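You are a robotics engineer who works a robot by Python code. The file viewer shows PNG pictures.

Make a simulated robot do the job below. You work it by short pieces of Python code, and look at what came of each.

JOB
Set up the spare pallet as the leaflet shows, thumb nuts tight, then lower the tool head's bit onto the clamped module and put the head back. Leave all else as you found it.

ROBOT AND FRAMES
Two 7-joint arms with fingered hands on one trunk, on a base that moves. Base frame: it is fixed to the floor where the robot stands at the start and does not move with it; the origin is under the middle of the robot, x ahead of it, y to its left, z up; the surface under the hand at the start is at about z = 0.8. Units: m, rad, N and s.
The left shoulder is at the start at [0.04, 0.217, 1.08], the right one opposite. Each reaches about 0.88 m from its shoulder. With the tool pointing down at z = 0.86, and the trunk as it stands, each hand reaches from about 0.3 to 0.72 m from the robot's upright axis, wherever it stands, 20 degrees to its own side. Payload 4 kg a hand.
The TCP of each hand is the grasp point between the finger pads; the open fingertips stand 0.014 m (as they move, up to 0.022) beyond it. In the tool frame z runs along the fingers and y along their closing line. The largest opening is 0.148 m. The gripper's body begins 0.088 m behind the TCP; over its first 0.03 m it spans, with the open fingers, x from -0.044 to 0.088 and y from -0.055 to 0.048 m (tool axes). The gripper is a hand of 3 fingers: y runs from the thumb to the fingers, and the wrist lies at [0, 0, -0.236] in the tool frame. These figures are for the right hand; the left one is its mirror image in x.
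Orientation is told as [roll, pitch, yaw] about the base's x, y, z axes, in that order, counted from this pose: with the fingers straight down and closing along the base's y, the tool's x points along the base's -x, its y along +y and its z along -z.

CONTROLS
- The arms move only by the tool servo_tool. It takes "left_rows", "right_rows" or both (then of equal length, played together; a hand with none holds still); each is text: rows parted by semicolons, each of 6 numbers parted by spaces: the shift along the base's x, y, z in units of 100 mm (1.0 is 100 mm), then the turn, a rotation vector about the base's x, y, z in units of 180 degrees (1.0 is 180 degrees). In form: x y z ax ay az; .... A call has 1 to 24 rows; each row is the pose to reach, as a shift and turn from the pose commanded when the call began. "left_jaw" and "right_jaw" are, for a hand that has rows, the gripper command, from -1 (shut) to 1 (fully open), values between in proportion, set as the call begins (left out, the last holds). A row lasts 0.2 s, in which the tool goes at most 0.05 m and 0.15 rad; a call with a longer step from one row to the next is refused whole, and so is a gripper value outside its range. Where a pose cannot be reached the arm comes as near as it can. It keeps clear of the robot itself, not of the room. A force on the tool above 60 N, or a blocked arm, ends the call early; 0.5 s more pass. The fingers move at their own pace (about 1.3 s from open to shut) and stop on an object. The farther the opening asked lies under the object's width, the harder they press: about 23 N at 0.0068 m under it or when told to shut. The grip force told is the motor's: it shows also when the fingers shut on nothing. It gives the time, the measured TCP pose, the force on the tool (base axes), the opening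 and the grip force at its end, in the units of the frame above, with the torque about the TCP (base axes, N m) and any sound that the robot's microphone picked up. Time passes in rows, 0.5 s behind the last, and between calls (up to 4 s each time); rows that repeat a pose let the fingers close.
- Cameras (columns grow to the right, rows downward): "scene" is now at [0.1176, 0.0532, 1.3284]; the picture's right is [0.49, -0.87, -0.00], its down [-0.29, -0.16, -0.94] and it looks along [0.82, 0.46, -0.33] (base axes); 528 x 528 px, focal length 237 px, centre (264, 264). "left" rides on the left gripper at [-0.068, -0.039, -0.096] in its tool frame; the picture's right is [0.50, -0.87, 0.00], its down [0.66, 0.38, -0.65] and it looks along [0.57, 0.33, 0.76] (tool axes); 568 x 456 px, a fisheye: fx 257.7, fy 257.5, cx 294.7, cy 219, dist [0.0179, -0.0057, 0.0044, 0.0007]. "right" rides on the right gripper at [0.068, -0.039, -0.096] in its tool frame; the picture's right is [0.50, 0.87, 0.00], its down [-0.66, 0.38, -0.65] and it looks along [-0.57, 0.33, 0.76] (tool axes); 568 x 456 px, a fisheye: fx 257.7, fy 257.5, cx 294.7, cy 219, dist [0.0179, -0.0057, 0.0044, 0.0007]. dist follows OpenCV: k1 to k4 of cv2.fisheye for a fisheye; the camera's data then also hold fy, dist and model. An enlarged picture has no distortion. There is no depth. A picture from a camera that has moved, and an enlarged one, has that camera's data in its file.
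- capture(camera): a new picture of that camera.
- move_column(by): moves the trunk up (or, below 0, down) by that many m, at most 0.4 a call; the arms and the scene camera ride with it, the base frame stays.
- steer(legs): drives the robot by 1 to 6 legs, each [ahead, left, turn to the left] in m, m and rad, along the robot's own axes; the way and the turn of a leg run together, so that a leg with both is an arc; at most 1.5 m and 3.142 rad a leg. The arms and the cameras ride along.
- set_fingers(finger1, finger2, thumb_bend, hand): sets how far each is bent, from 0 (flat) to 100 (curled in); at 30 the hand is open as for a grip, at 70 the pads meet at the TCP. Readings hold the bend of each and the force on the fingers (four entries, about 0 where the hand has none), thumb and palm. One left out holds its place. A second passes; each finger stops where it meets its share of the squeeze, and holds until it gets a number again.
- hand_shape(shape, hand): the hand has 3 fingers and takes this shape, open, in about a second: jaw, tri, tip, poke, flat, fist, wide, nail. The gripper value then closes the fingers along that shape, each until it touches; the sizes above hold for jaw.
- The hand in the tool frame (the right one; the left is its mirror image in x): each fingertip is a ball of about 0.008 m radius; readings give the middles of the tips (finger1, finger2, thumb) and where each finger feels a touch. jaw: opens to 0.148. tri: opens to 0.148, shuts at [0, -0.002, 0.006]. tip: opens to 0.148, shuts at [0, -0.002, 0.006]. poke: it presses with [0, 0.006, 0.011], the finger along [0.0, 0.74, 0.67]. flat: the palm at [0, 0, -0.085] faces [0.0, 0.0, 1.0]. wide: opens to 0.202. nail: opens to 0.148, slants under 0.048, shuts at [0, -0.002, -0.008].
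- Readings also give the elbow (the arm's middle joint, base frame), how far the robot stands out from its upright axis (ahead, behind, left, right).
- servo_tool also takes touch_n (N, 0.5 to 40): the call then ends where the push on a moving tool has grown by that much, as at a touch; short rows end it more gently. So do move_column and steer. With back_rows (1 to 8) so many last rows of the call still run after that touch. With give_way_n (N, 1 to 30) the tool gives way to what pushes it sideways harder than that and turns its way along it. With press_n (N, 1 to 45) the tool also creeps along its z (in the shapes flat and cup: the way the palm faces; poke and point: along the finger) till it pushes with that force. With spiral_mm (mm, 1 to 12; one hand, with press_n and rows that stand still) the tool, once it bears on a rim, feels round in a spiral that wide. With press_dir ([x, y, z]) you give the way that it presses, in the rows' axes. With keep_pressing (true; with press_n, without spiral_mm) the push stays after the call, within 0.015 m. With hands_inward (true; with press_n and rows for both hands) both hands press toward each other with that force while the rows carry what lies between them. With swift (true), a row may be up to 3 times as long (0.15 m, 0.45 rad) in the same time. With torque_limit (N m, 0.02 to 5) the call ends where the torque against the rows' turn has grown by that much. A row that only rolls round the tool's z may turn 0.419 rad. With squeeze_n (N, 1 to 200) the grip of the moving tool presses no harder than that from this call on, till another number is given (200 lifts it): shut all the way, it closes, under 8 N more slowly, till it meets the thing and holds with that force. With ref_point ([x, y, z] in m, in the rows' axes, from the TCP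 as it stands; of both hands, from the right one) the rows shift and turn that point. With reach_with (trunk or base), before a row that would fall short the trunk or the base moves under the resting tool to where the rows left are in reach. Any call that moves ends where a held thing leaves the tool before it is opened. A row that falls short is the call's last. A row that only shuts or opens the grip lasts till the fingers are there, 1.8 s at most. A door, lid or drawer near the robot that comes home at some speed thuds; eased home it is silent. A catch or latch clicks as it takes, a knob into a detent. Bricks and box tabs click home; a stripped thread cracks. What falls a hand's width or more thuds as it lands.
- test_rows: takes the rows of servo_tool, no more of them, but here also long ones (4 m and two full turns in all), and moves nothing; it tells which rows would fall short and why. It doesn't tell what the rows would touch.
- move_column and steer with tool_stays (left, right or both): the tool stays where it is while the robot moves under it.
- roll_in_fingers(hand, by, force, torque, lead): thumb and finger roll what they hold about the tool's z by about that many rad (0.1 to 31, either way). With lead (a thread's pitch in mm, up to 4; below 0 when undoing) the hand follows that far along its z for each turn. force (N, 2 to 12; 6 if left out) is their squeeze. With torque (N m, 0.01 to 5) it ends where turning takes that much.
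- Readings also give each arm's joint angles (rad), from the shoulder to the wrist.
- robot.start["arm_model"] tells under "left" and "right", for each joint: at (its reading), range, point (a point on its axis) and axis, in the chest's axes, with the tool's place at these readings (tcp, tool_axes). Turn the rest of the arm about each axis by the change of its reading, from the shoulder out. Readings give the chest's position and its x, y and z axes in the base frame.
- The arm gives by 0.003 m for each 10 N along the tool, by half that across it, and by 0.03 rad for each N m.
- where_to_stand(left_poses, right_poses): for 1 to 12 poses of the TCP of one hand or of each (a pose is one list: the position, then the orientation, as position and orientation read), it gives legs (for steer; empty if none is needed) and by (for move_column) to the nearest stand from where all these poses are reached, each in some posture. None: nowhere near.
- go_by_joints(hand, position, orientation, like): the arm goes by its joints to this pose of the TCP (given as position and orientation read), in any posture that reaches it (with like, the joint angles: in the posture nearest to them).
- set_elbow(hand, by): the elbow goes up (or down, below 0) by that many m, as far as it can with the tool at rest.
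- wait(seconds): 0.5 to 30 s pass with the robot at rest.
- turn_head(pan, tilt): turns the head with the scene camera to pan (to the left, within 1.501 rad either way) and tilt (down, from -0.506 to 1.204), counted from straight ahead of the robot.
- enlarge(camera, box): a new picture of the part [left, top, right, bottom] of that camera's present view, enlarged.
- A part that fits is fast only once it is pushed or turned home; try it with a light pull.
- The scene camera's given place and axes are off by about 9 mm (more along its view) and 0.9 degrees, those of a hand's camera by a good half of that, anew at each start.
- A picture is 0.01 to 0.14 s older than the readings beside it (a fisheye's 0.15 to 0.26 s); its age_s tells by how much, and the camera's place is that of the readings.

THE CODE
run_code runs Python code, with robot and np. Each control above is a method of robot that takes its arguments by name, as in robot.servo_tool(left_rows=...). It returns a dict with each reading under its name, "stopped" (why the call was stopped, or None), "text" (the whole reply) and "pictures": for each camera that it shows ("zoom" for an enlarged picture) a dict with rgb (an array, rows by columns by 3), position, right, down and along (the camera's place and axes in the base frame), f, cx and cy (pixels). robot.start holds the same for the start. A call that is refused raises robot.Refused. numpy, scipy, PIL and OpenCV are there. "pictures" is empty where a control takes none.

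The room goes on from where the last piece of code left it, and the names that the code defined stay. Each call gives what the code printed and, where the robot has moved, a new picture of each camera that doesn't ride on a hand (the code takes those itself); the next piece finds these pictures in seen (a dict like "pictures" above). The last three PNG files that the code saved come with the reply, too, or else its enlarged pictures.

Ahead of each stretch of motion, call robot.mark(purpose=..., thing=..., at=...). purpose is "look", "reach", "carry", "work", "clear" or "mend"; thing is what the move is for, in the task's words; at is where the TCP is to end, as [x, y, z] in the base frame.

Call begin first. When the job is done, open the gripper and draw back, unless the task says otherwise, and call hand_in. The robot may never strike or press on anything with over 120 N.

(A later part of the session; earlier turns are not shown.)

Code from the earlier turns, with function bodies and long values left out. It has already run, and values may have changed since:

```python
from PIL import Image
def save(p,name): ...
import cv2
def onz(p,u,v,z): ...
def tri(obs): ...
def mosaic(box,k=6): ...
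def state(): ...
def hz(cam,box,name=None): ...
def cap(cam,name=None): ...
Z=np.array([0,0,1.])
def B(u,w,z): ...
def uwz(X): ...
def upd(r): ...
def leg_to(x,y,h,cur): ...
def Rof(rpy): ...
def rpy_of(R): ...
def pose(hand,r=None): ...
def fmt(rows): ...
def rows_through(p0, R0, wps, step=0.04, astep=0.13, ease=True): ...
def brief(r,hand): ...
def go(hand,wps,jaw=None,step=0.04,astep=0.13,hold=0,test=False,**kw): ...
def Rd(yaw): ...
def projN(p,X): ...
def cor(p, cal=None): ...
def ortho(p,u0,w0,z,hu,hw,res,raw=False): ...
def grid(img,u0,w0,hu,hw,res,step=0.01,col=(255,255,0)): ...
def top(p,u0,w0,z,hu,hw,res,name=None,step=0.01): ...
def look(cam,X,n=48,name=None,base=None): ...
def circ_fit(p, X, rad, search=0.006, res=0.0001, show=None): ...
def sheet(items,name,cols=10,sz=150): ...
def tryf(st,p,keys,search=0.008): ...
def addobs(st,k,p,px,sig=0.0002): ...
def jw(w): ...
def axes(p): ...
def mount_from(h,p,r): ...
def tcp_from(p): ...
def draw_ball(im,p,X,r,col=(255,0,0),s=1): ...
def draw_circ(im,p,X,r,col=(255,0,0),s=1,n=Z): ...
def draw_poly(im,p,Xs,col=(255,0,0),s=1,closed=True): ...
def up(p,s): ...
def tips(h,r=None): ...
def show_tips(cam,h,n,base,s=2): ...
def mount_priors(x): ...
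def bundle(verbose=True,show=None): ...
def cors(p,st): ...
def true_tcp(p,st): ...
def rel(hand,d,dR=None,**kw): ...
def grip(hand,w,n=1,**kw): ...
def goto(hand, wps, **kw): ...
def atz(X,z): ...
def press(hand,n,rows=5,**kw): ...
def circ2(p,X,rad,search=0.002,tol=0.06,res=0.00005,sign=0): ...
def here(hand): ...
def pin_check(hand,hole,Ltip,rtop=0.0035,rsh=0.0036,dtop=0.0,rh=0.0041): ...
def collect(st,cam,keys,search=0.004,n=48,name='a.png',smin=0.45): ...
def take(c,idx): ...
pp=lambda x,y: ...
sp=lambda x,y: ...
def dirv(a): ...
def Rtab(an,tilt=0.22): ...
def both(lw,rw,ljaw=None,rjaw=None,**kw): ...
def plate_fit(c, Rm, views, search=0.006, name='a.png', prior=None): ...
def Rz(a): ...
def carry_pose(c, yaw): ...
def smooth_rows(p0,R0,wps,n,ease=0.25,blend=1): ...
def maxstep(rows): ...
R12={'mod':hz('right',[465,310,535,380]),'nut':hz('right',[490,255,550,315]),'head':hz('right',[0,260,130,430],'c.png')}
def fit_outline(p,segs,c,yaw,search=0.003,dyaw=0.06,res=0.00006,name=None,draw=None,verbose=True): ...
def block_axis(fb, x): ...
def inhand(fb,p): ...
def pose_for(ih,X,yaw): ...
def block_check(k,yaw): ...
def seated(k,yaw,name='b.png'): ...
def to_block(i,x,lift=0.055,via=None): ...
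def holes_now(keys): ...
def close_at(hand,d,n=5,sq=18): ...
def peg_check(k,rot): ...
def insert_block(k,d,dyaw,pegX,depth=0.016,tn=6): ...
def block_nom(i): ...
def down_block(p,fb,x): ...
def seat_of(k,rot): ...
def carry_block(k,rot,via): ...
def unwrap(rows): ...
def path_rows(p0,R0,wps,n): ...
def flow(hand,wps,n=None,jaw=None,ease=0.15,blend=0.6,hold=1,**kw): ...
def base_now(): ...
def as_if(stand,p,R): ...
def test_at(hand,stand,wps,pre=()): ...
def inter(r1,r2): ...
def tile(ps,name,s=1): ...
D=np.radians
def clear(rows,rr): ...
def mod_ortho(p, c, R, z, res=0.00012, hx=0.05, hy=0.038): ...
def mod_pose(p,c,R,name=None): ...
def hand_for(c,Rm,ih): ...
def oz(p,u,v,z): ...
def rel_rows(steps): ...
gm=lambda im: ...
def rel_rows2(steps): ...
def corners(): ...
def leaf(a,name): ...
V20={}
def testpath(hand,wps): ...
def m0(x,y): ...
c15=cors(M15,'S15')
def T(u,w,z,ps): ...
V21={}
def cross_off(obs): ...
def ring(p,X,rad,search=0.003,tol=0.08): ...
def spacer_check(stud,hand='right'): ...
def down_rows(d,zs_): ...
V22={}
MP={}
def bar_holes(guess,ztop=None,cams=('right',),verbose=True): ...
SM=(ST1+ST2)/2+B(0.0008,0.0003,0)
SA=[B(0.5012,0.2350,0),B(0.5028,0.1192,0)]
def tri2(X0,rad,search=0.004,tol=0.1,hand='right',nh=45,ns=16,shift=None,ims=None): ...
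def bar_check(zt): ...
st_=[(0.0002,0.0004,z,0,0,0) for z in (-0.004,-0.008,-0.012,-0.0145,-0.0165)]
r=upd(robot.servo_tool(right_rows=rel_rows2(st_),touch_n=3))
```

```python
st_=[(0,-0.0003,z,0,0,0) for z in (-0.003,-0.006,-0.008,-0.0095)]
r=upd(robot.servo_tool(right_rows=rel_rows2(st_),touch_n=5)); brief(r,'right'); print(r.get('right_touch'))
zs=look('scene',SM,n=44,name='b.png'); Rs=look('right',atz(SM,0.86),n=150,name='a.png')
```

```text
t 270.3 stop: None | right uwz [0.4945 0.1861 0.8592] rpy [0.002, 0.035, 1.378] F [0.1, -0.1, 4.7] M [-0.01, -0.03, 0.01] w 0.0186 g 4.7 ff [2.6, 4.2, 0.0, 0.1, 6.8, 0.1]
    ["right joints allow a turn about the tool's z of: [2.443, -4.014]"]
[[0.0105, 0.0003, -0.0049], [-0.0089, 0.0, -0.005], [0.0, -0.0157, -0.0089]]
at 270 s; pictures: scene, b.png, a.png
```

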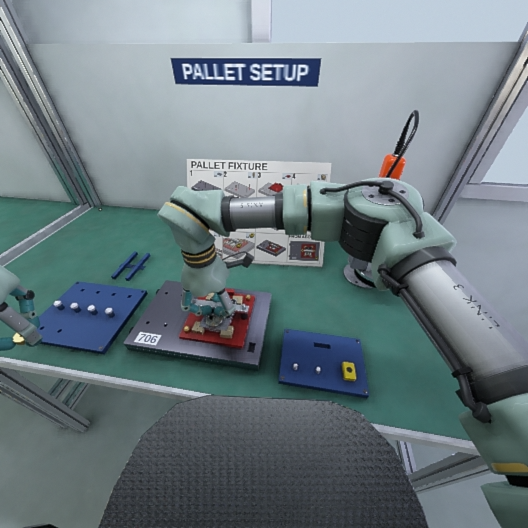

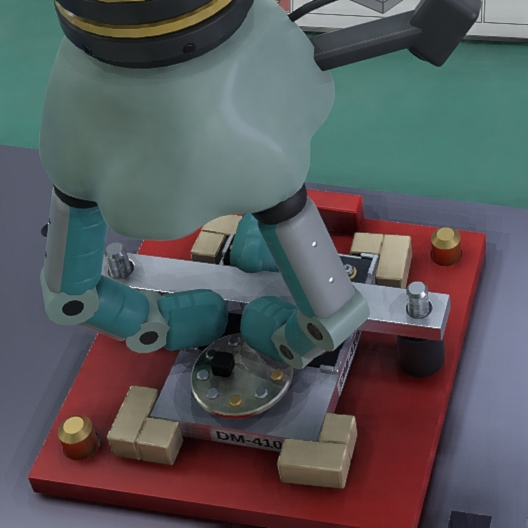

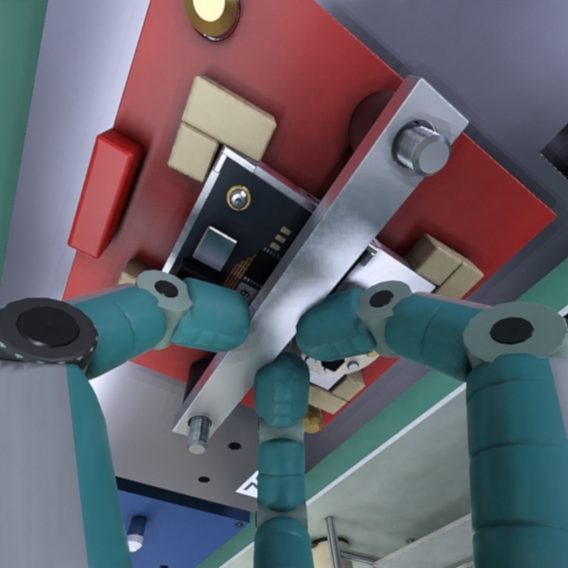

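```python
a=look('right',atz(SA[0],0.872),n=24); b=look('scene',atz(SA[1],0.872),n=10)
Image.fromarray(np.hstack([cv2.resize(a['rgb'],(568,568)),cv2.resize(b['rgb'],(568,568))])).save('t.png')
def side_view(p,X,h=0.012,w=0.006,res=0.00003):
    d=(p['position']-X)*[1,1,0]; d/=np.linalg.norm(d); n=np.cross(Z,d)
    zz=h-(np.arange(int(2*h/res))+.5)*res; yy=-w+(np.arange(int(2*w/res))+.5)*res
    P=X+0.004*d+zz[:,None,None]*Z+yy[None,:,None]*n; m=(projN(p,P)-.5).astype(np.float32)
    im=cv2.remap(p['rgb'],m[...,0],m[...,1],cv2.INTER_CUBIC)
    for k in range(-12,13): cv2.line(im,(0,int((h-k*0.001)/res)),(20 if k%5 else 50,int((h-k*0.001)/res)),(255,255,0),1)
    return im
Image.fromarray(np.hstack([side_view(cor(V20['Lst1']),atz(SA[0],0.87)),side_view(cor(V20['Lst2']),atz(SA[1],0.87)),side_view(cor(V21['Sst2']),atz(SA[1],0.87))])).save('a.png')
print((uwz(onz(c15,610,765,0.801))*1e3).round(),(uwz(onz(c15,1056,1155,0.801))*1e3).round())
im=top(cor(V22['headlo']),0.70,-0.22,0.882,0.09,0.09,0.00025,name='b.png')
```

```text
[ 952. -466.  801.] [ 629. -470.  801.]
at 270 s; pictures: t.png, a.png, b.png
```

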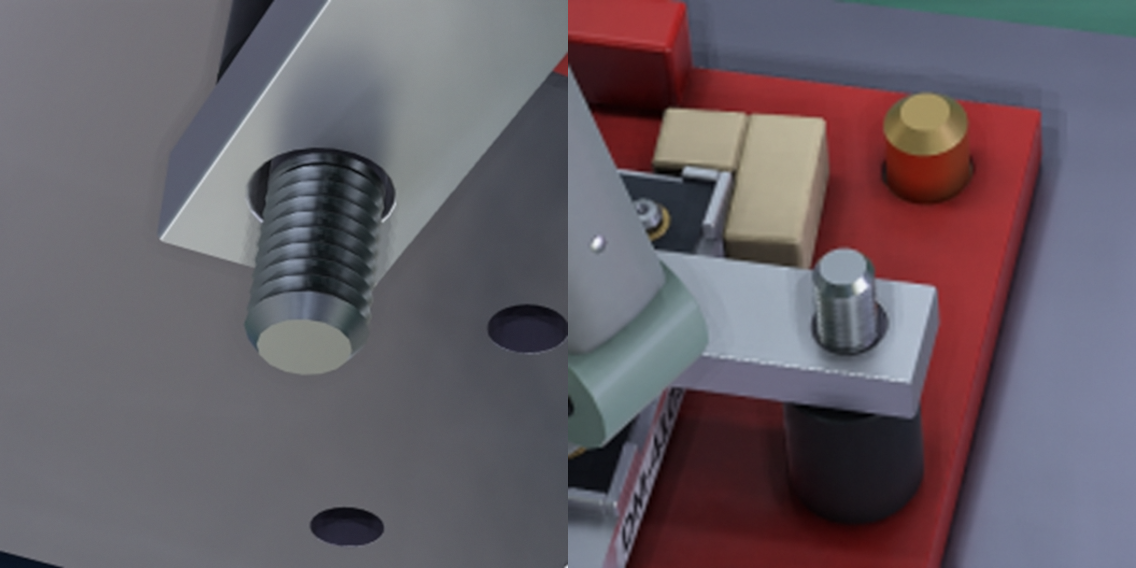

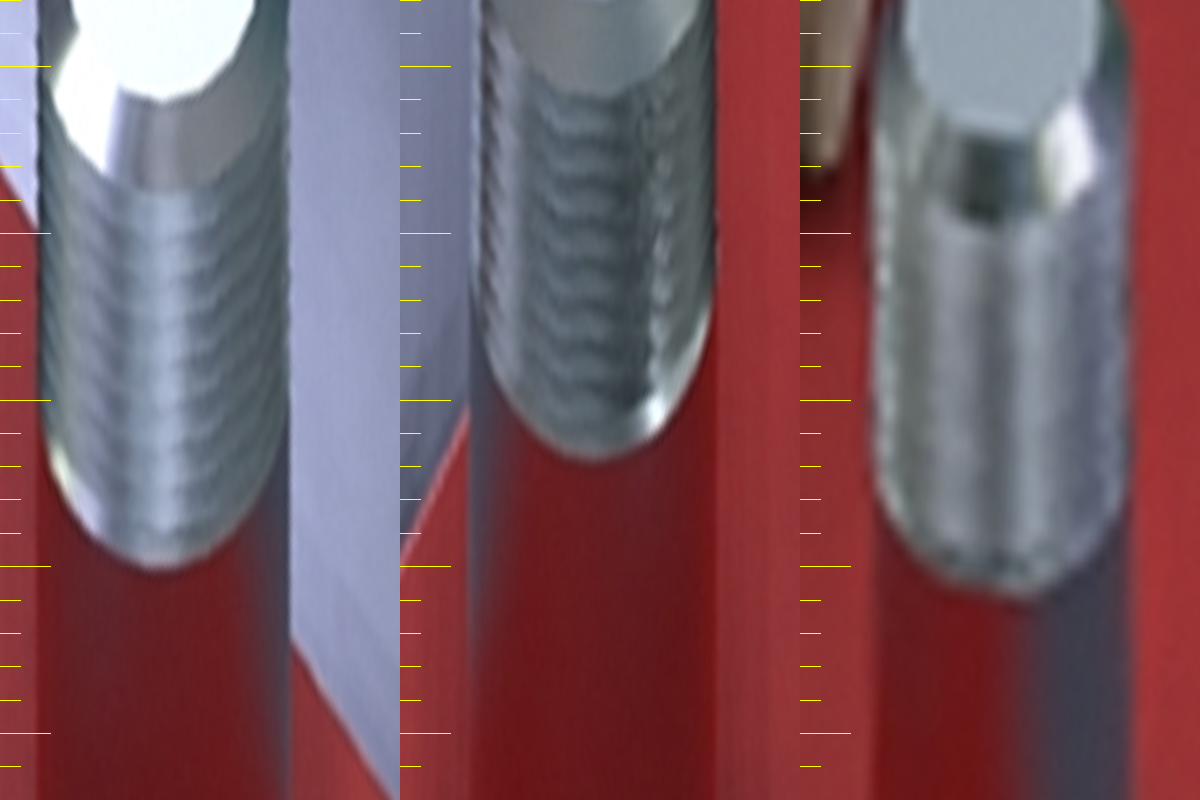

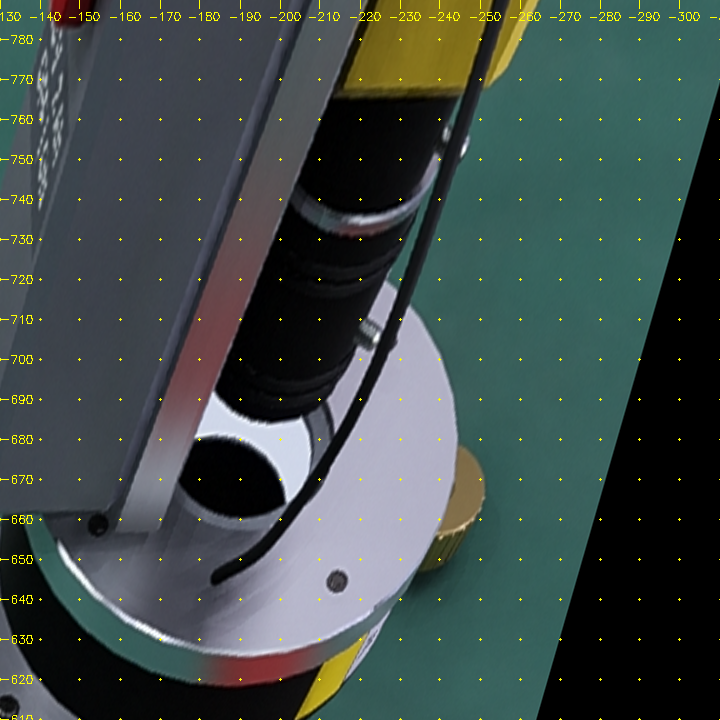

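```python
robot.mark(purpose='clear',thing='clamp bar',at=[float(x) for x in B(0.494,0.186,0.90)])
r=upd(robot.servo_tool(right_rows=fmt([[0,0,0.015,0,0,0],[0,0,0.04,0,0,0]]),right_jaw=jw(0.034))); brief(r,'right'); print(r['right_fingertips'])
zs=look('scene',SM,n=44,name='b.png')
NR=B(0.7527,-0.2848,0.8127)
wr=[(B(0.494,0.186,0.903),None,0.03),(B(0.50,0.02,0.925),Rd(D(80))),(B(0.53,-0.22,0.925),Rd(D(55))),(B(0.65,-0.345,0.90),Rd(D(42))),(B(0.74,-0.31,0.868),Rd(D(40))),(atz(NR,0.845),Rd(D(40)),0.025)]
wl=[(B(0.36,0.43,0.935),None,0.008),(atz(SA[0],0.925)+B(-0.01,0.03,0),Rd(D(108)),0.02),(atz(SA[0],0.903),Rd(D(108)),0.008)]
print(testpath('right',wr),testpath('left',wl))
pr,Rr=here('right'); pl_,Rl=here('left'); n=22
rr=smooth_rows(pr,Rr,wr,n,0.12,0.4); rl=smooth_rows(pl_,Rl,wl,n,0.15,0.5); print(maxstep(rr),maxstep(rl))
print([int(np.linalg.norm((pr+a[:3]/10)-(pl_+b[:3]/10))*1e3) for a,b in zip(rr,rl)])
print([int(np.linalg.norm((uwz(pr+a[:3]/10)-[0.679,-0.191,0])[:2])*1e3) for a in rr])
```

```text
t 271.3 stop: None | right uwz [0.4942 0.1851 0.8615] rpy [0.002, 0.035, 1.378] F [-0.1, 0.1, -0.3] M [-0.01, -0.04, 0.02] w 0.0407 g 0.1 ff [0.1, 0.0, 0.1, 0.0, 0.0, 0.0]
    ["right joints allow a turn about the tool's z of: [2.443, -4.014]"]
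[[0.0194, 0.012, -0.0081], [-0.0186, 0.012, -0.0082], [0.0005, -0.0275, -0.0073]]
every row is in reach
left hand would fall short: row 2, 3 (row 2: the arm would meet the other arm; short by 0.017 m and 0.0 rad; no clear posture reaches the last pose from here; it does with the base 0.1 m ahead and 0.0 to the left; it does with the tool turned by [-0.262, -0.017, 0.0] rad about the base axes; with reach_with the robot looks for a place from which the rows are in reach)
True False
(np.float64(0.04011440014887654), np.float64(0.07236686265070333)) (np.float64(0.02061881496264031), np.float64(0.0009355375240160425))
[319, 312, 323, 351, 380, 407, 428, 448, 469, 490, 512, 534, 553, 568, 583, 600, 618, 615, 607, 597, 585, 580]
[419, 418, 398, 363, 328, 295, 263, 231, 202, 178, 161, 151, 143, 130, 128, 137, 149, 140, 132, 128, 122, 119]
at 271 s; pictures: scene, b.png
```

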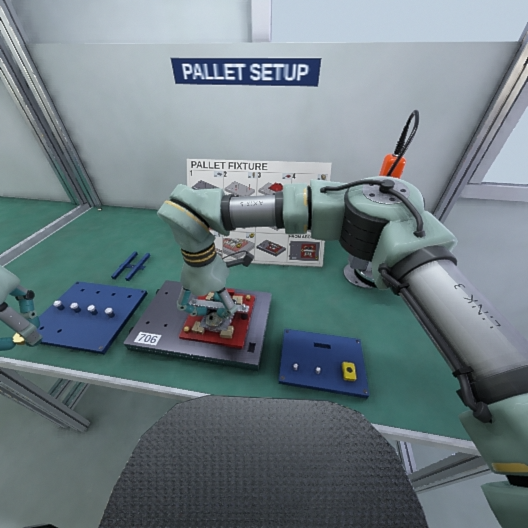

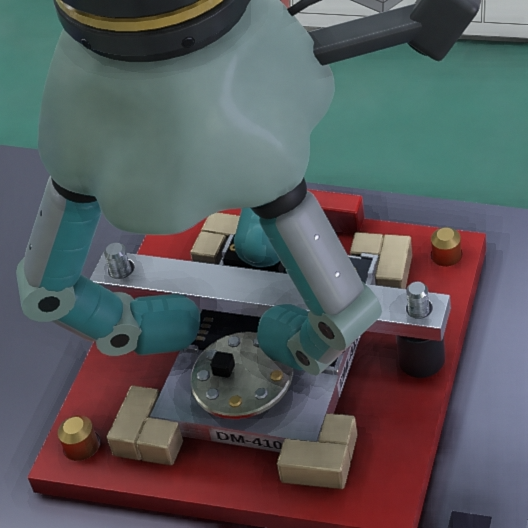

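```python
robot.mark(purpose='reach',thing='thumb nut',at=[float(x) for x in atz(NR,0.804)])
n=20; rr=smooth_rows(pr,Rr,wr,n,0.12,0.4); rl=smooth_rows(pl_,Rl,wl,n,0.15,0.5); print(maxstep(rr),maxstep(rl))
rr=np.vstack([rr,rr[-1:]]); rl=np.vstack([rl,rl[-1:]])
r=upd(robot.servo_tool(left_rows=fmt(rl),right_rows=fmt(rr),right_jaw=jw(0.041))); brief(r,'left'); brief(r,'right'); print(r['right_fingertips'])
Rn=look('right',NR,n=70,name='a.png'); zs=look('scene',atz(SA[0],0.885),n=26,name='b.png'); Ls=look('left',atz(SA[0],0.885),n=80,name='c.png')
```

```text
(np.float64(0.04412584016376422), np.float64(0.07960354891648257)) (np.float64(0.02268069645890438), np.float64(0.0010290912764176464))
t 276.7 stop: None | left uwz [0.5014 0.2353 0.9047] rpy [0.001, 0.003, 1.664] F [-0.1, -0.9, -0.4] M [0.0, 0.01, 0.02] w 0.0252 g 8.4 ff [7.8, 7.8, 0.0, 0.0, 8.1, 0.0]
    ["left joints allow a turn about the tool's z of: [3.84, -2.793]", "right joints allow a turn about the tool's z of: [2.443, -3.665]"]
t 276.7 stop: None | right uwz [ 0.753  -0.2849  0.8468] rpy [0.003, -0.003, 0.48] F [0.5, 1.0, 0.8] M [0.0, -0.01, 0.0] w 0.0396 g 0.0 ff [0.1, 0.0, 0.0, 0.1, 0.1, 0.0]
    ["left joints allow a turn about the tool's z of: [3.84, -2.793]", "right joints allow a turn about the tool's z of: [2.443, -3.665]"]
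[[0.0233, 0.0143, -0.0083], [-0.0235, 0.0135, -0.0089], [-0.0001, -0.0288, -0.0076]]
at 277 s; pictures: scene, a.png, b.png, c.png
```

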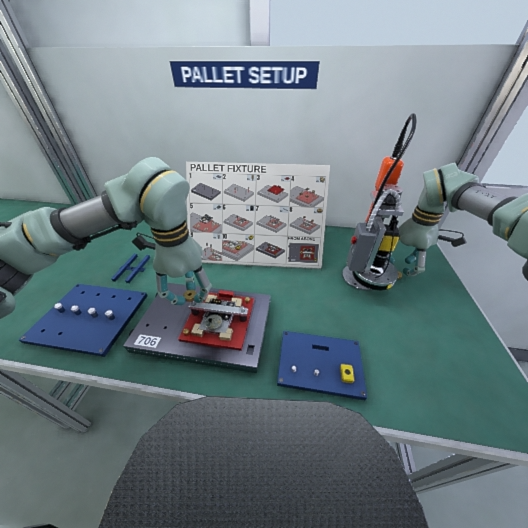

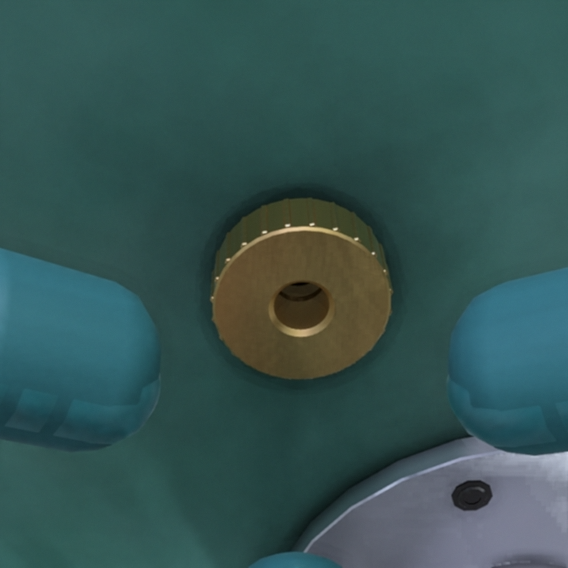

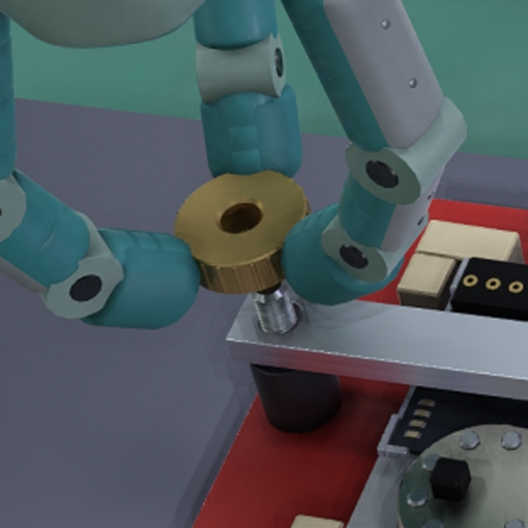

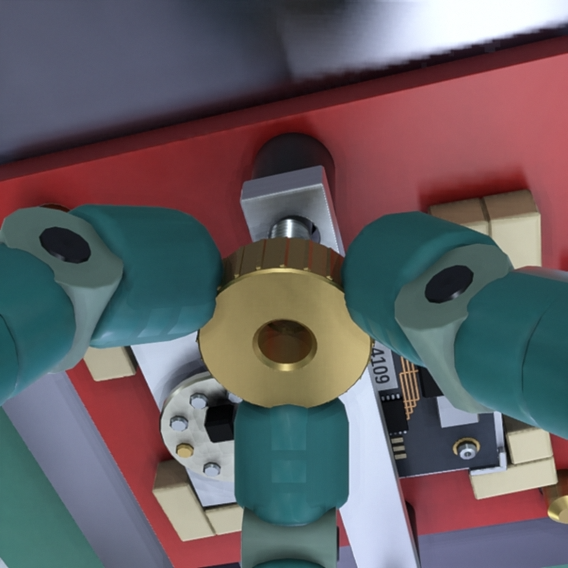

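```python
V23={}; V23['R']=cap('right','a.png')
Xh=onz(cor(Rn),301,308,0.8127); f_=circ2(cor(Rn),Xh,0.01375,search=0.0015,tol=0.06); t,R=tcp_from(Rn); print('nut R',(uwz(f_['X'])*1e3).round(1),f_['r'],f_['s'],'tcp',(uwz(t)*1e3).round(1)); dR_=(f_['X']-t)*[1,1,0]
def nut_check(hand,stud,ztop,name='t.png'):
    ph=cor(look(hand,atz(stud,ztop-0.015),n=75)); ps=cor(look('scene',atz(stud,ztop-0.015),n=22)); t,R=tcp_from(cap(hand)); ims=[]; A=[]
    for p in (ph,ps):
        a=circ2(p,atz(t,ztop),0.0051,search=0.004,tol=0.12); a2=circ2(p,a['X'],0.0137,search=0.001,tol=0.05); A.append((a,a2))
        print('  hole',(uwz(a['X'])*1e3).round(1),round(a['r'],4),round(a['s'],2),'rim',(uwz(a2['X'])*1e3).round(1),round(a2['r'],4),round(a2['s'],2))
    X,e=tri([(ph,*A[0][0]['px']),(ps,*A[1][0]['px'])]); print('nut top',(uwz(X)*1e3).round(1),e,'tcp',(uwz(t)*1e3).round(1),'to stud',(uwz(stud-X)*1e3).round(1)[:2])
    for p,(a,a2) in zip((ph,ps),A):
        im=p['rgb'].copy()
        for Xc,rr_ in ((a['X'],a['r']),(a2['X'],a2['r']),(a2['X']-0.0093*Z,a2['r']),(atz(stud,0.865),0.004),(atz(stud,0.872),0.004),(atz(stud,0.8344),0.0088)):
            q=projN(p,np.array([Xc+rr_*dirv(x) for x in np.linspace(0,6.283,50)])); cv2.polylines(im,[np.int32((q-.5)*16)],True,(0,255,0),1,cv2.LINE_AA,4)
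        ims.append(cv2.resize(im,(700,700)))
    Image.fromarray(np.hstack(ims)).save(name); return X,ph,ps
X,ph,ps=nut_check('left',SA[0],0.900)
```

```text
nut R [ 750.  -282.2  812.7] 0.014025000000000001 0.8470908403396606 tcp [ 750.9 -285.1  847.4]
  hole [501.7 237.  900. ] 0.0045 0.89 rim [501.5 236.4 900. ] 0.0135 0.69
  hole [500.3 235.9 900. ] 0.0045 0.89 rim [500.9 236.6 900. ] 0.0137 0.64
nut top [501.3 236.4 899. ] [0.0002, 0.0002] tcp [501.4 235.5 904.3] to stud [-0.1 -1.4]
at 277 s; pictures: a.png, t.png
```

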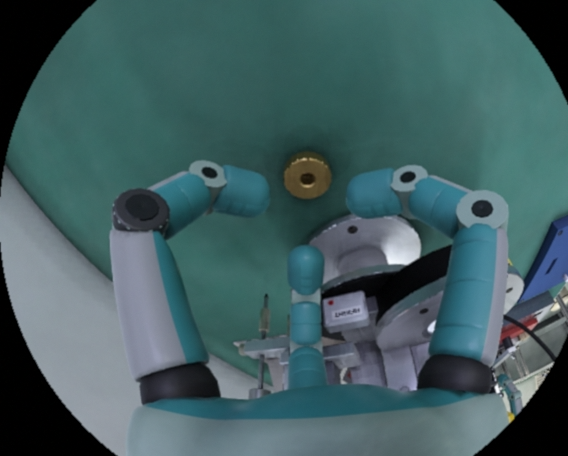

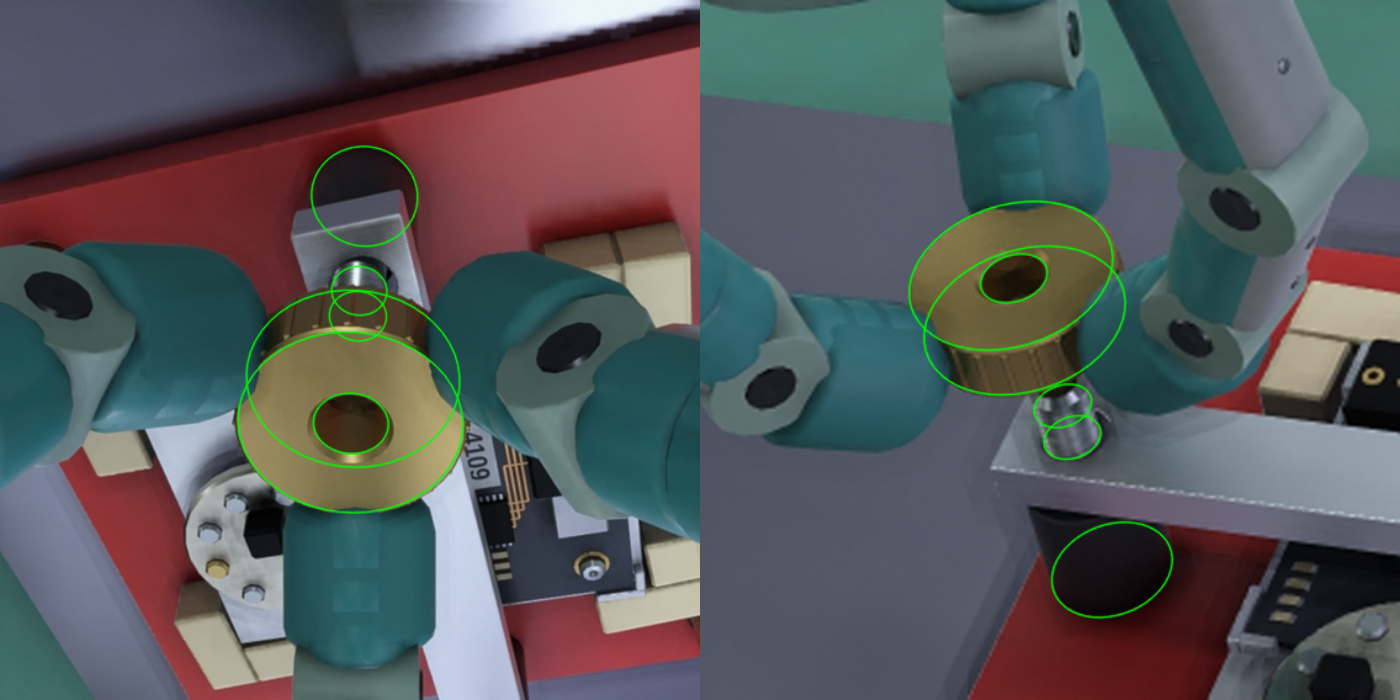

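```python
V23['bit']=hz('right',[216,270,336,390]); V23['stand']=hz('right',[290,190,490,390])
dl=B(-0.0001,-0.0013,0); dr=B(-0.0012,0.002,0)
r=upd(robot.servo_tool(left_rows=down_rows(dl,[-0.002,-0.004,-0.006,-0.0065,-0.0065]),right_rows=down_rows(dr,[-0.012,-0.026,-0.036,-0.0405,-0.0415]))); brief(r,'left'); brief(r,'right')
V23['bit2']=look('right',B(0.80,-0.16,0.86),n=60); V23['R2']=cap('right')
Rn=look('right',NR,n=80,name='a.png')
Image.fromarray(np.hstack([V23['bit']['rgb'],V23['stand']['rgb'],V23['bit2']['rgb']])).save('b.png')
X,ph,ps=nut_check('left',SA[0],0.893)
```

```text
t 279.1 stop: None | left uwz [0.5006 0.2326 0.8985] rpy [0.001, 0.001, 1.664] F [0.6, -0.3, -0.7] M [0.02, -0.02, 0.04] w 0.0248 g 7.9 ff [7.6, 7.3, 0.0, 0.0, 7.5, 0.1]
    ["left joints allow a turn about the tool's z of: [3.84, -2.793]", "right joints allow a turn about the tool's z of: [2.443, -3.665]"]
t 279.1 stop: None | right uwz [ 0.7536 -0.2872  0.805 ] rpy [0.01, -0.005, 0.455] F [4.1, -8.1, 0.9] M [0.47, 0.13, -0.5] w 0.0408 g 0.1 ff [0.0, 8.5, 0.0, 0.0, 0.0, 0.1]
    ["left joints allow a turn about the tool's z of: [3.84, -2.793]", "right joints allow a turn about the tool's z of: [2.443, -3.665]"]
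  hole [501.4 234.7 893. ] 0.0045 0.88 rim [501.2 233.9 893. ] 0.0135 0.72
  hole [500.7 234.  893. ] 0.0045 0.89 rim [501.4 234.6 893. ] 0.0137 0.65
nut top [501.2 234.3 892.4] [0.0, 0.0] tcp [500.9 232.7 896.8] to stud [-0.   0.7]
at 279 s; pictures: scene, a.png, b.png, t.png
```

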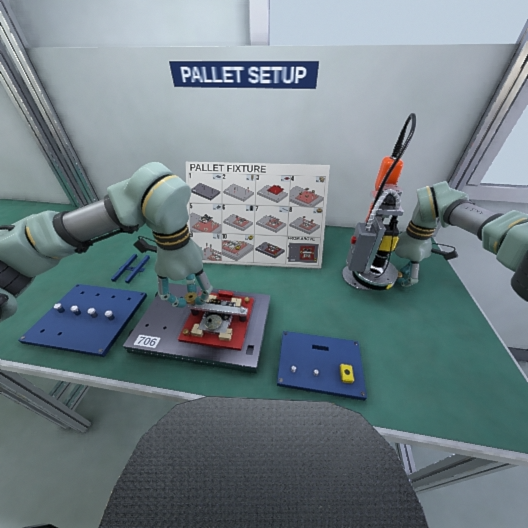

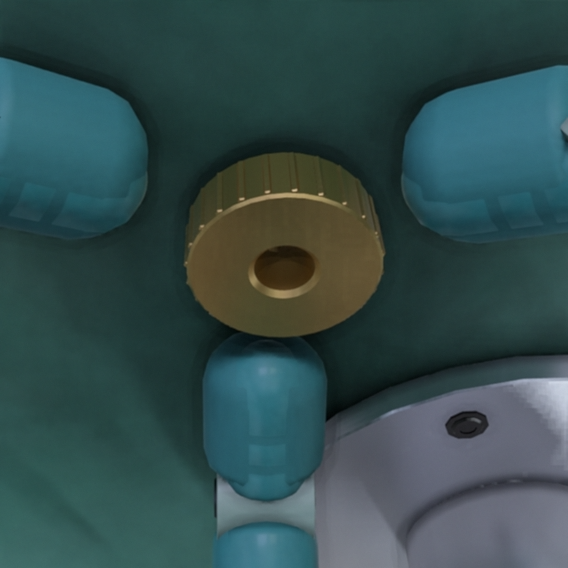

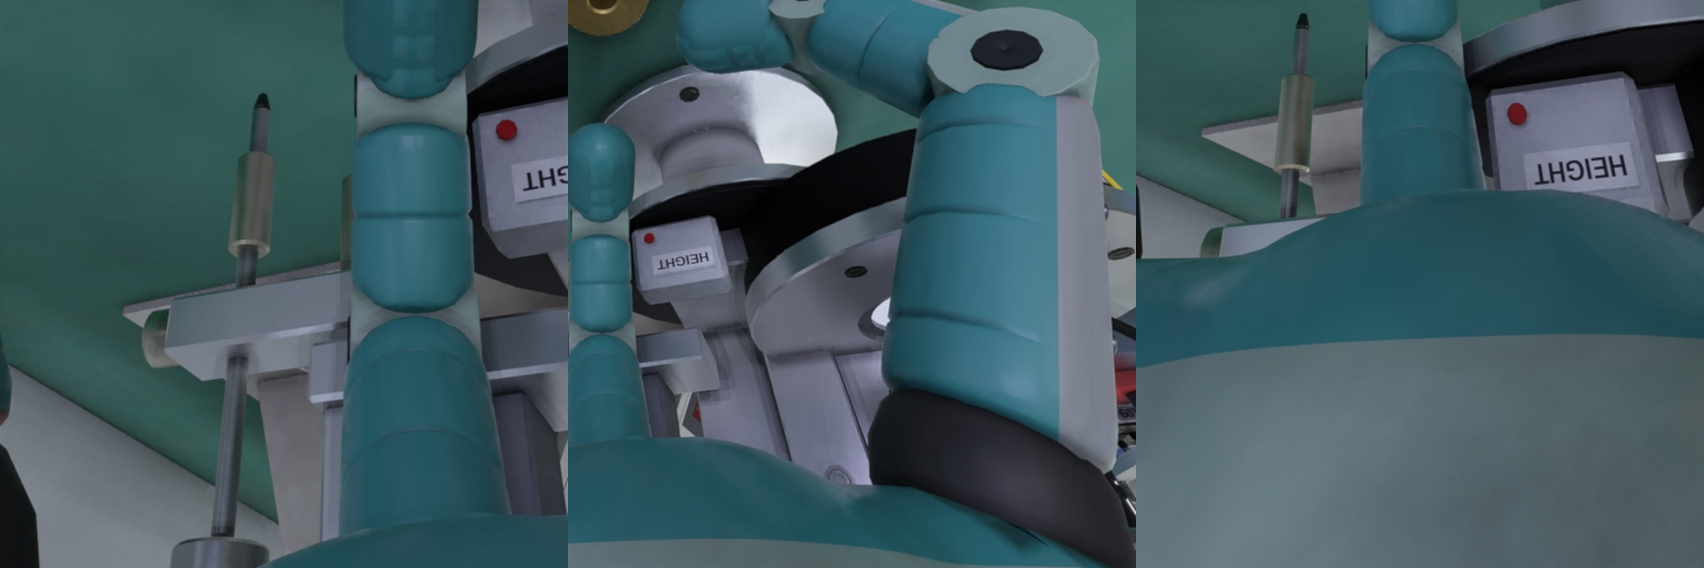

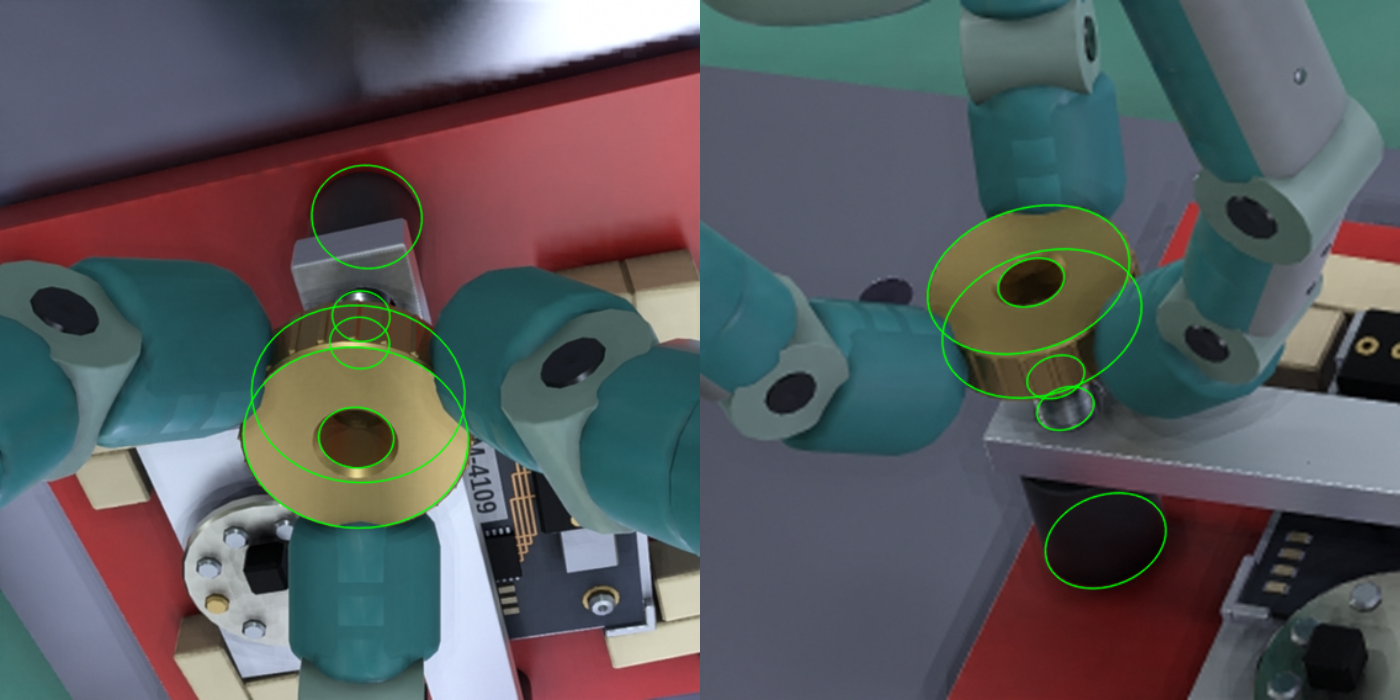

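```python
print(r.get('right_touch'),r['right_fingertips']); p0,R0=here('right')
for x in r['right_touch']:
    if x: print((uwz(p0+R0@np.array(x))*1e3).round(1))
zh=look('scene',B(0.72,-0.19,0.86),n=44); im=top(cor(zh),0.70,-0.22,0.882,0.09,0.09,0.00025,name='b.png')
save(V23['R2'],'a.png')
X,e=tri([(cor(V23['bit']),263,94),(cor(V23['bit2']),1304-1136,13),(cors(R12['h2'],'R12'),1544-1136,48)]); print('bit tip',(uwz(X)*1e3).round(1),e); BIT=X
```

```text
[None, [-0.0567, 0.0408, -0.0464], None] [[0.0233, 0.0143, -0.0083], [-0.0252, 0.0148, -0.0077], [-0.0001, -0.0288, -0.0076]]
[ 771.8 -219.9  851.4]
bit tip [ 818.2 -190.6  820. ] [0.0017, 0.0018, 0.0003]
at 279 s; pictures: b.png, a.png
```

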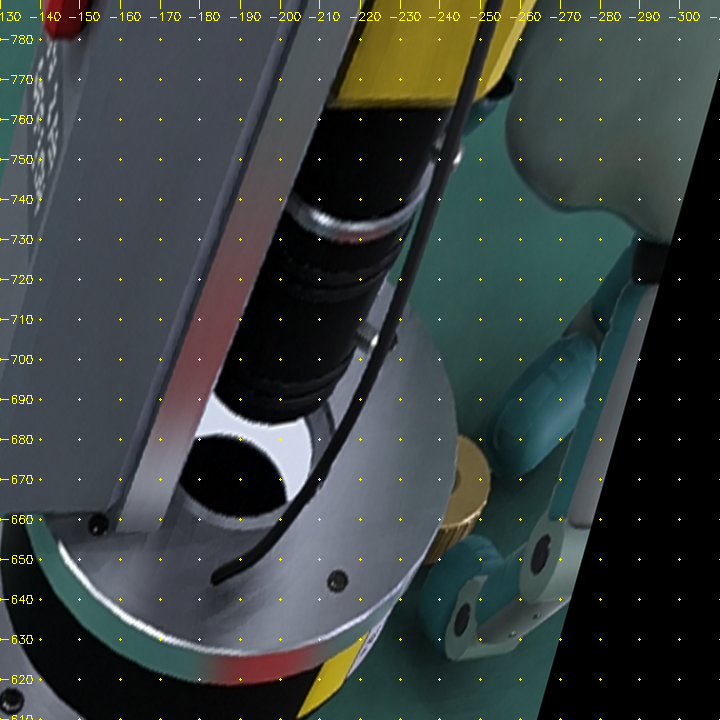

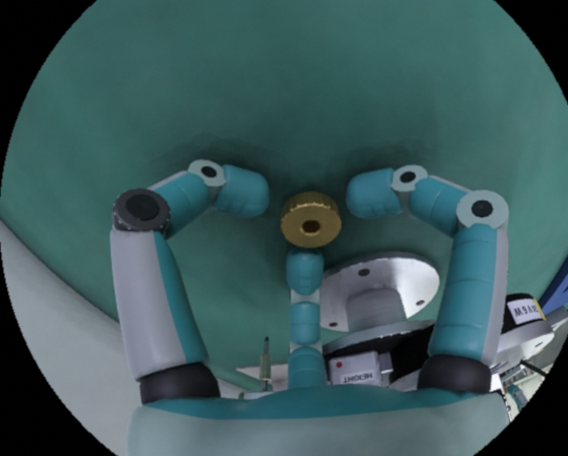

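```python
robot.mark(purpose='mend',thing='thumb nut',at=[float(x) for x in atz(NR,0.803)])
r=upd(robot.servo_tool(right_rows=rel_rows2([(0.0003,0,0,0,0,-0.10),(0.0003,0,-0.001,0,0,-0.18),(0.0003,0,-0.002,0,0,-0.18)]))); brief(r,'right'); print(r.get('right_touch'))
Rn=look('right',NR,n=80,name='a.png'); t,R=tcp_from(Rn)
for z in (0.8127,0.815):
    f_=circ2(cor(Rn),atz(t,z),0.01375,search=0.005,tol=0.06); print('nut R',(uwz(f_['X'])*1e3).round(1),f_['r'],f_['s'],'tcp',(uwz(t)*1e3).round(1))
```

```text
t 280.2 stop: None | right uwz [ 0.7519 -0.2828  0.8017] rpy [0.001, -0.006, 0.295] F [-0.4, 0.4, 0.4] M [0.01, 0.01, 0.0] w 0.0411 g 0.0 ff [0.1, 0.1, 0.0, 0.0, 0.1, 0.0]
    ["right joints allow a turn about the tool's z of: [2.269, -3.84]"]
None
nut R [ 751.9 -285.3  812.7] 0.01375 0.8666836023330688 tcp [ 751.9 -283.7  802.5]
nut R [ 750.9 -287.3  815. ] 0.0132 0.8876771926879883 tcp [ 751.9 -283.7  802.5]
at 280 s; pictures: scene, a.png
```

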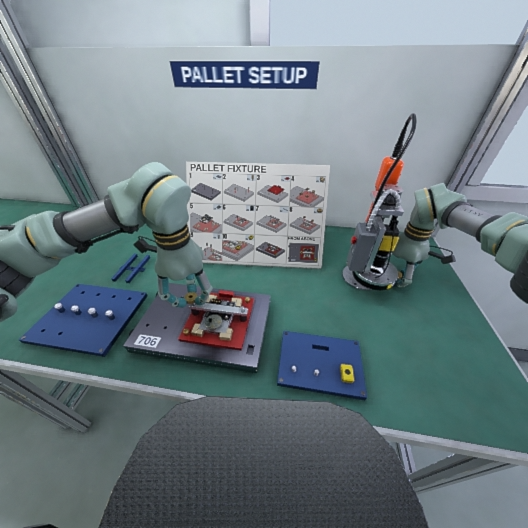

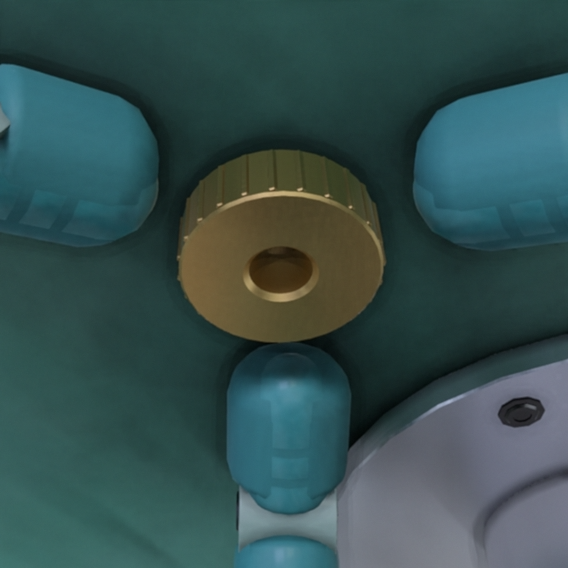

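```python
robot.mark(purpose='reach',thing='thumb nut',at=[float(x) for x in atz(NR,0.803)])
r=close_at('right',B(0,-0.001,0.0003),n=4,sq=10); print(r['right_fingertips'])
Rn=look('right',NR,n=80,name='a.png')
robot.mark(purpose='carry',thing='thumb nut',at=[float(x) for x in atz(SA[0],0.892)])
r=upd(robot.servo_tool(left_rows=down_rows(B(0,0.0005,0),[-0.001,-0.003,-0.005,-0.007,-0.009,-0.011,-0.013]),touch_n=3.5)); brief(r,'left'); print(r.get('left_touch'))
t,R=here('left'); X,ph,ps=nut_check('left',SA[0],t[2]-0.005)
```

```text
t 281.6 stop: None | right uwz [ 0.7532 -0.2837  0.8017] rpy [0.001, -0.006, 0.295] F [-0.2, -0.1, 0.0] M [0.05, 0.0, -0.01] w 0.0254 g 10.2 ff [6.7, 6.9, 0.0, 0.0, 6.2, 0.0]
    ["right joints allow a turn about the tool's z of: [2.269, -3.84]"]
[[0.0114, 0.0075, -0.0091], [-0.0123, 0.0056, -0.0085], [-0.0014, -0.0153, -0.0085]]
[[0.0155, 0.0085, -0.0095], [-0.0162, 0.0087, -0.0087], [0.0007, -0.0212, -0.0087]]
t 282.9 stop: stopped in row 4 (left hand): the force on the tool changed by as much as was asked; the commanded pose now lies on the row's line, as far along as the tool got | left uwz [0.501  0.2354 0.8945] rpy [0.001, 0.003, 1.664] F [0.5, -1.6, -0.3] M [-0.01, -0.01, 0.01] w 0.024 g 10.7 ff [8.9, 10.5, 0.1, 0.0, 9.4, 0.0]
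    ["left joints allow a turn about the tool's z of: [3.84, -2.793]", "stopped in row 4 (left hand): the force on the tool changed by as much as was asked; the commanded pose now lies on the row's line, as far along as the tool got"]
[[-0.0124, 0.0079, 0.0057], [0.0122, 0.0061, 0.0053], [-0.0001, -0.0131, 0.0052]]
  hole [500.6 236.5 889.4] 0.0045 0.91 rim [500.5 235.8 889.4] 0.0137 0.68
  hole [500.4 235.2 889.4] 0.0045 0.87 rim [501.2 235.7 889.4] 0.0135 0.62
nut top [500.7 235.7 888.7] [0.0003, 0.0003] tcp [500.2 235.3 894.3] to stud [ 0.5 -0.7]
at 283 s; pictures: scene, a.png, t.png
```

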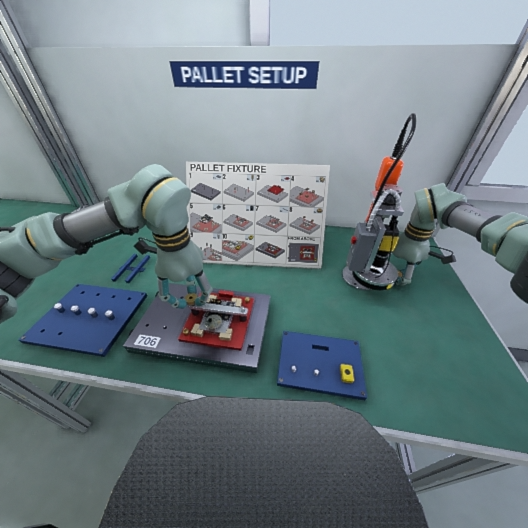

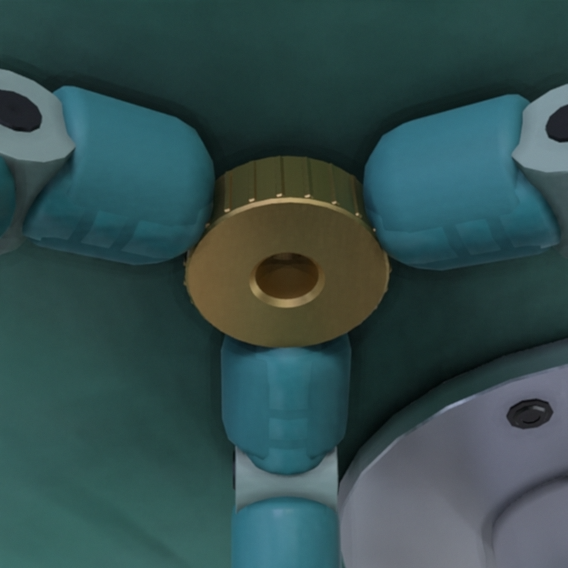

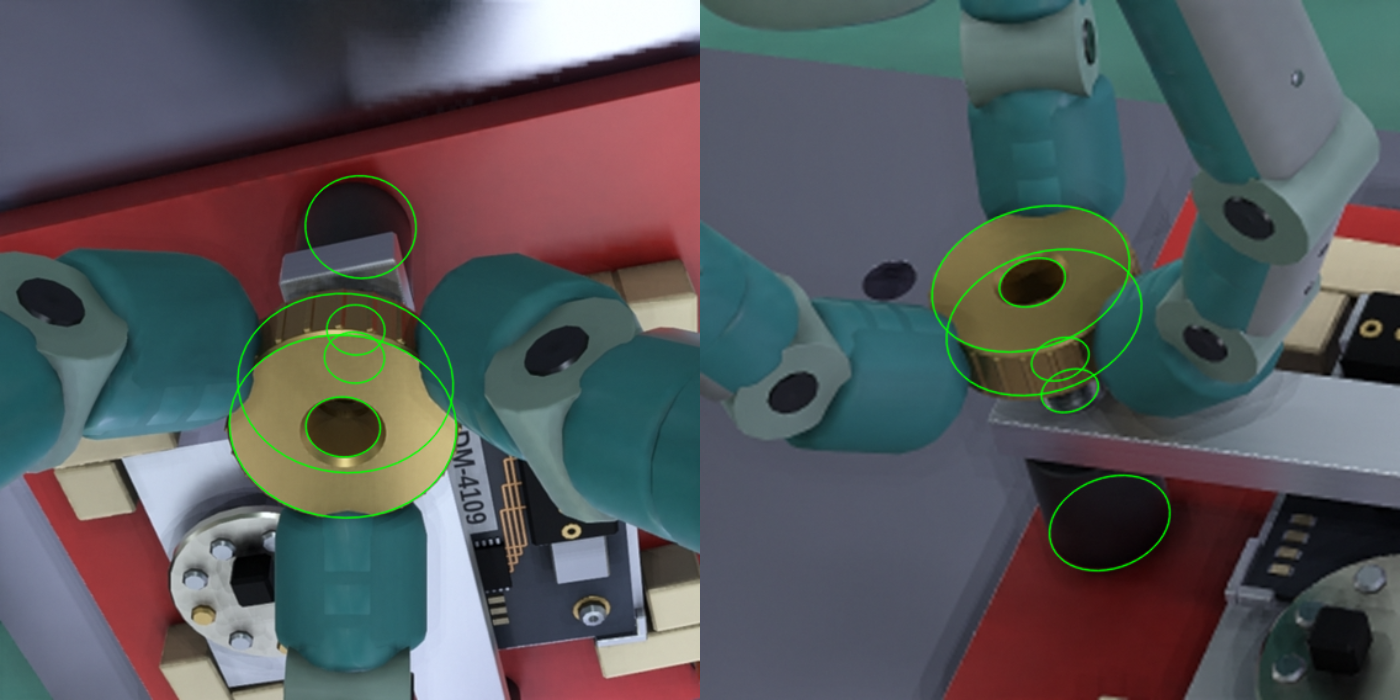

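```python
robot.mark(purpose='work',thing='thumb nut',at=[float(x) for x in atz(SA[0],0.882)])
r=upd(robot.servo_tool(left_rows=fmt([[0]*6]*2+[[0,0,0,0,0,-a/np.pi] for a in np.linspace(0.3,3.3,9)]),press_n=4,torque_limit=0.3)); brief(r,'left'); print(r.get('left_touch'),r['left_joint angles'])
t,R=here('left'); X,ph,ps=nut_check('left',SA[0],t[2]-0.005)
```

```text
t 286.1 stop: None | left uwz [0.5014 0.2352 0.8883] rpy [-0.002, -0.003, -1.64] F [1.8, -1.7, 3.1] M [-0.02, -0.04, 0.03] w 0.0244 g 12.0 ff [12.1, 11.2, 0.0, 0.0, 11.0, 0.1]
    ["left joints allow a turn about the tool's z of: [0.524, -5.934]"]
[[-0.0119, 0.0067, 0.006], [0.0115, 0.0067, 0.0064], [-0.0003, -0.0143, 0.0053]] [1.82, 0.702, -1.747, 1.965, -1.96, 1.789, -2.435]
  hole [500.4 233.3 883.2] 0.0045 0.94 rim [500.7 233.9 883.2] 0.0137 0.74
  hole [501.2 234.9 883.2] 0.0045 0.9 rim [502.1 235.3 883.2] 0.0135 0.54
nut top [500.7 234.1 883.2] [0.0007, 0.0007] tcp [500.5 233.7 888.2] to stud [0.5 0.9]
at 286 s; pictures: scene, t.png
```

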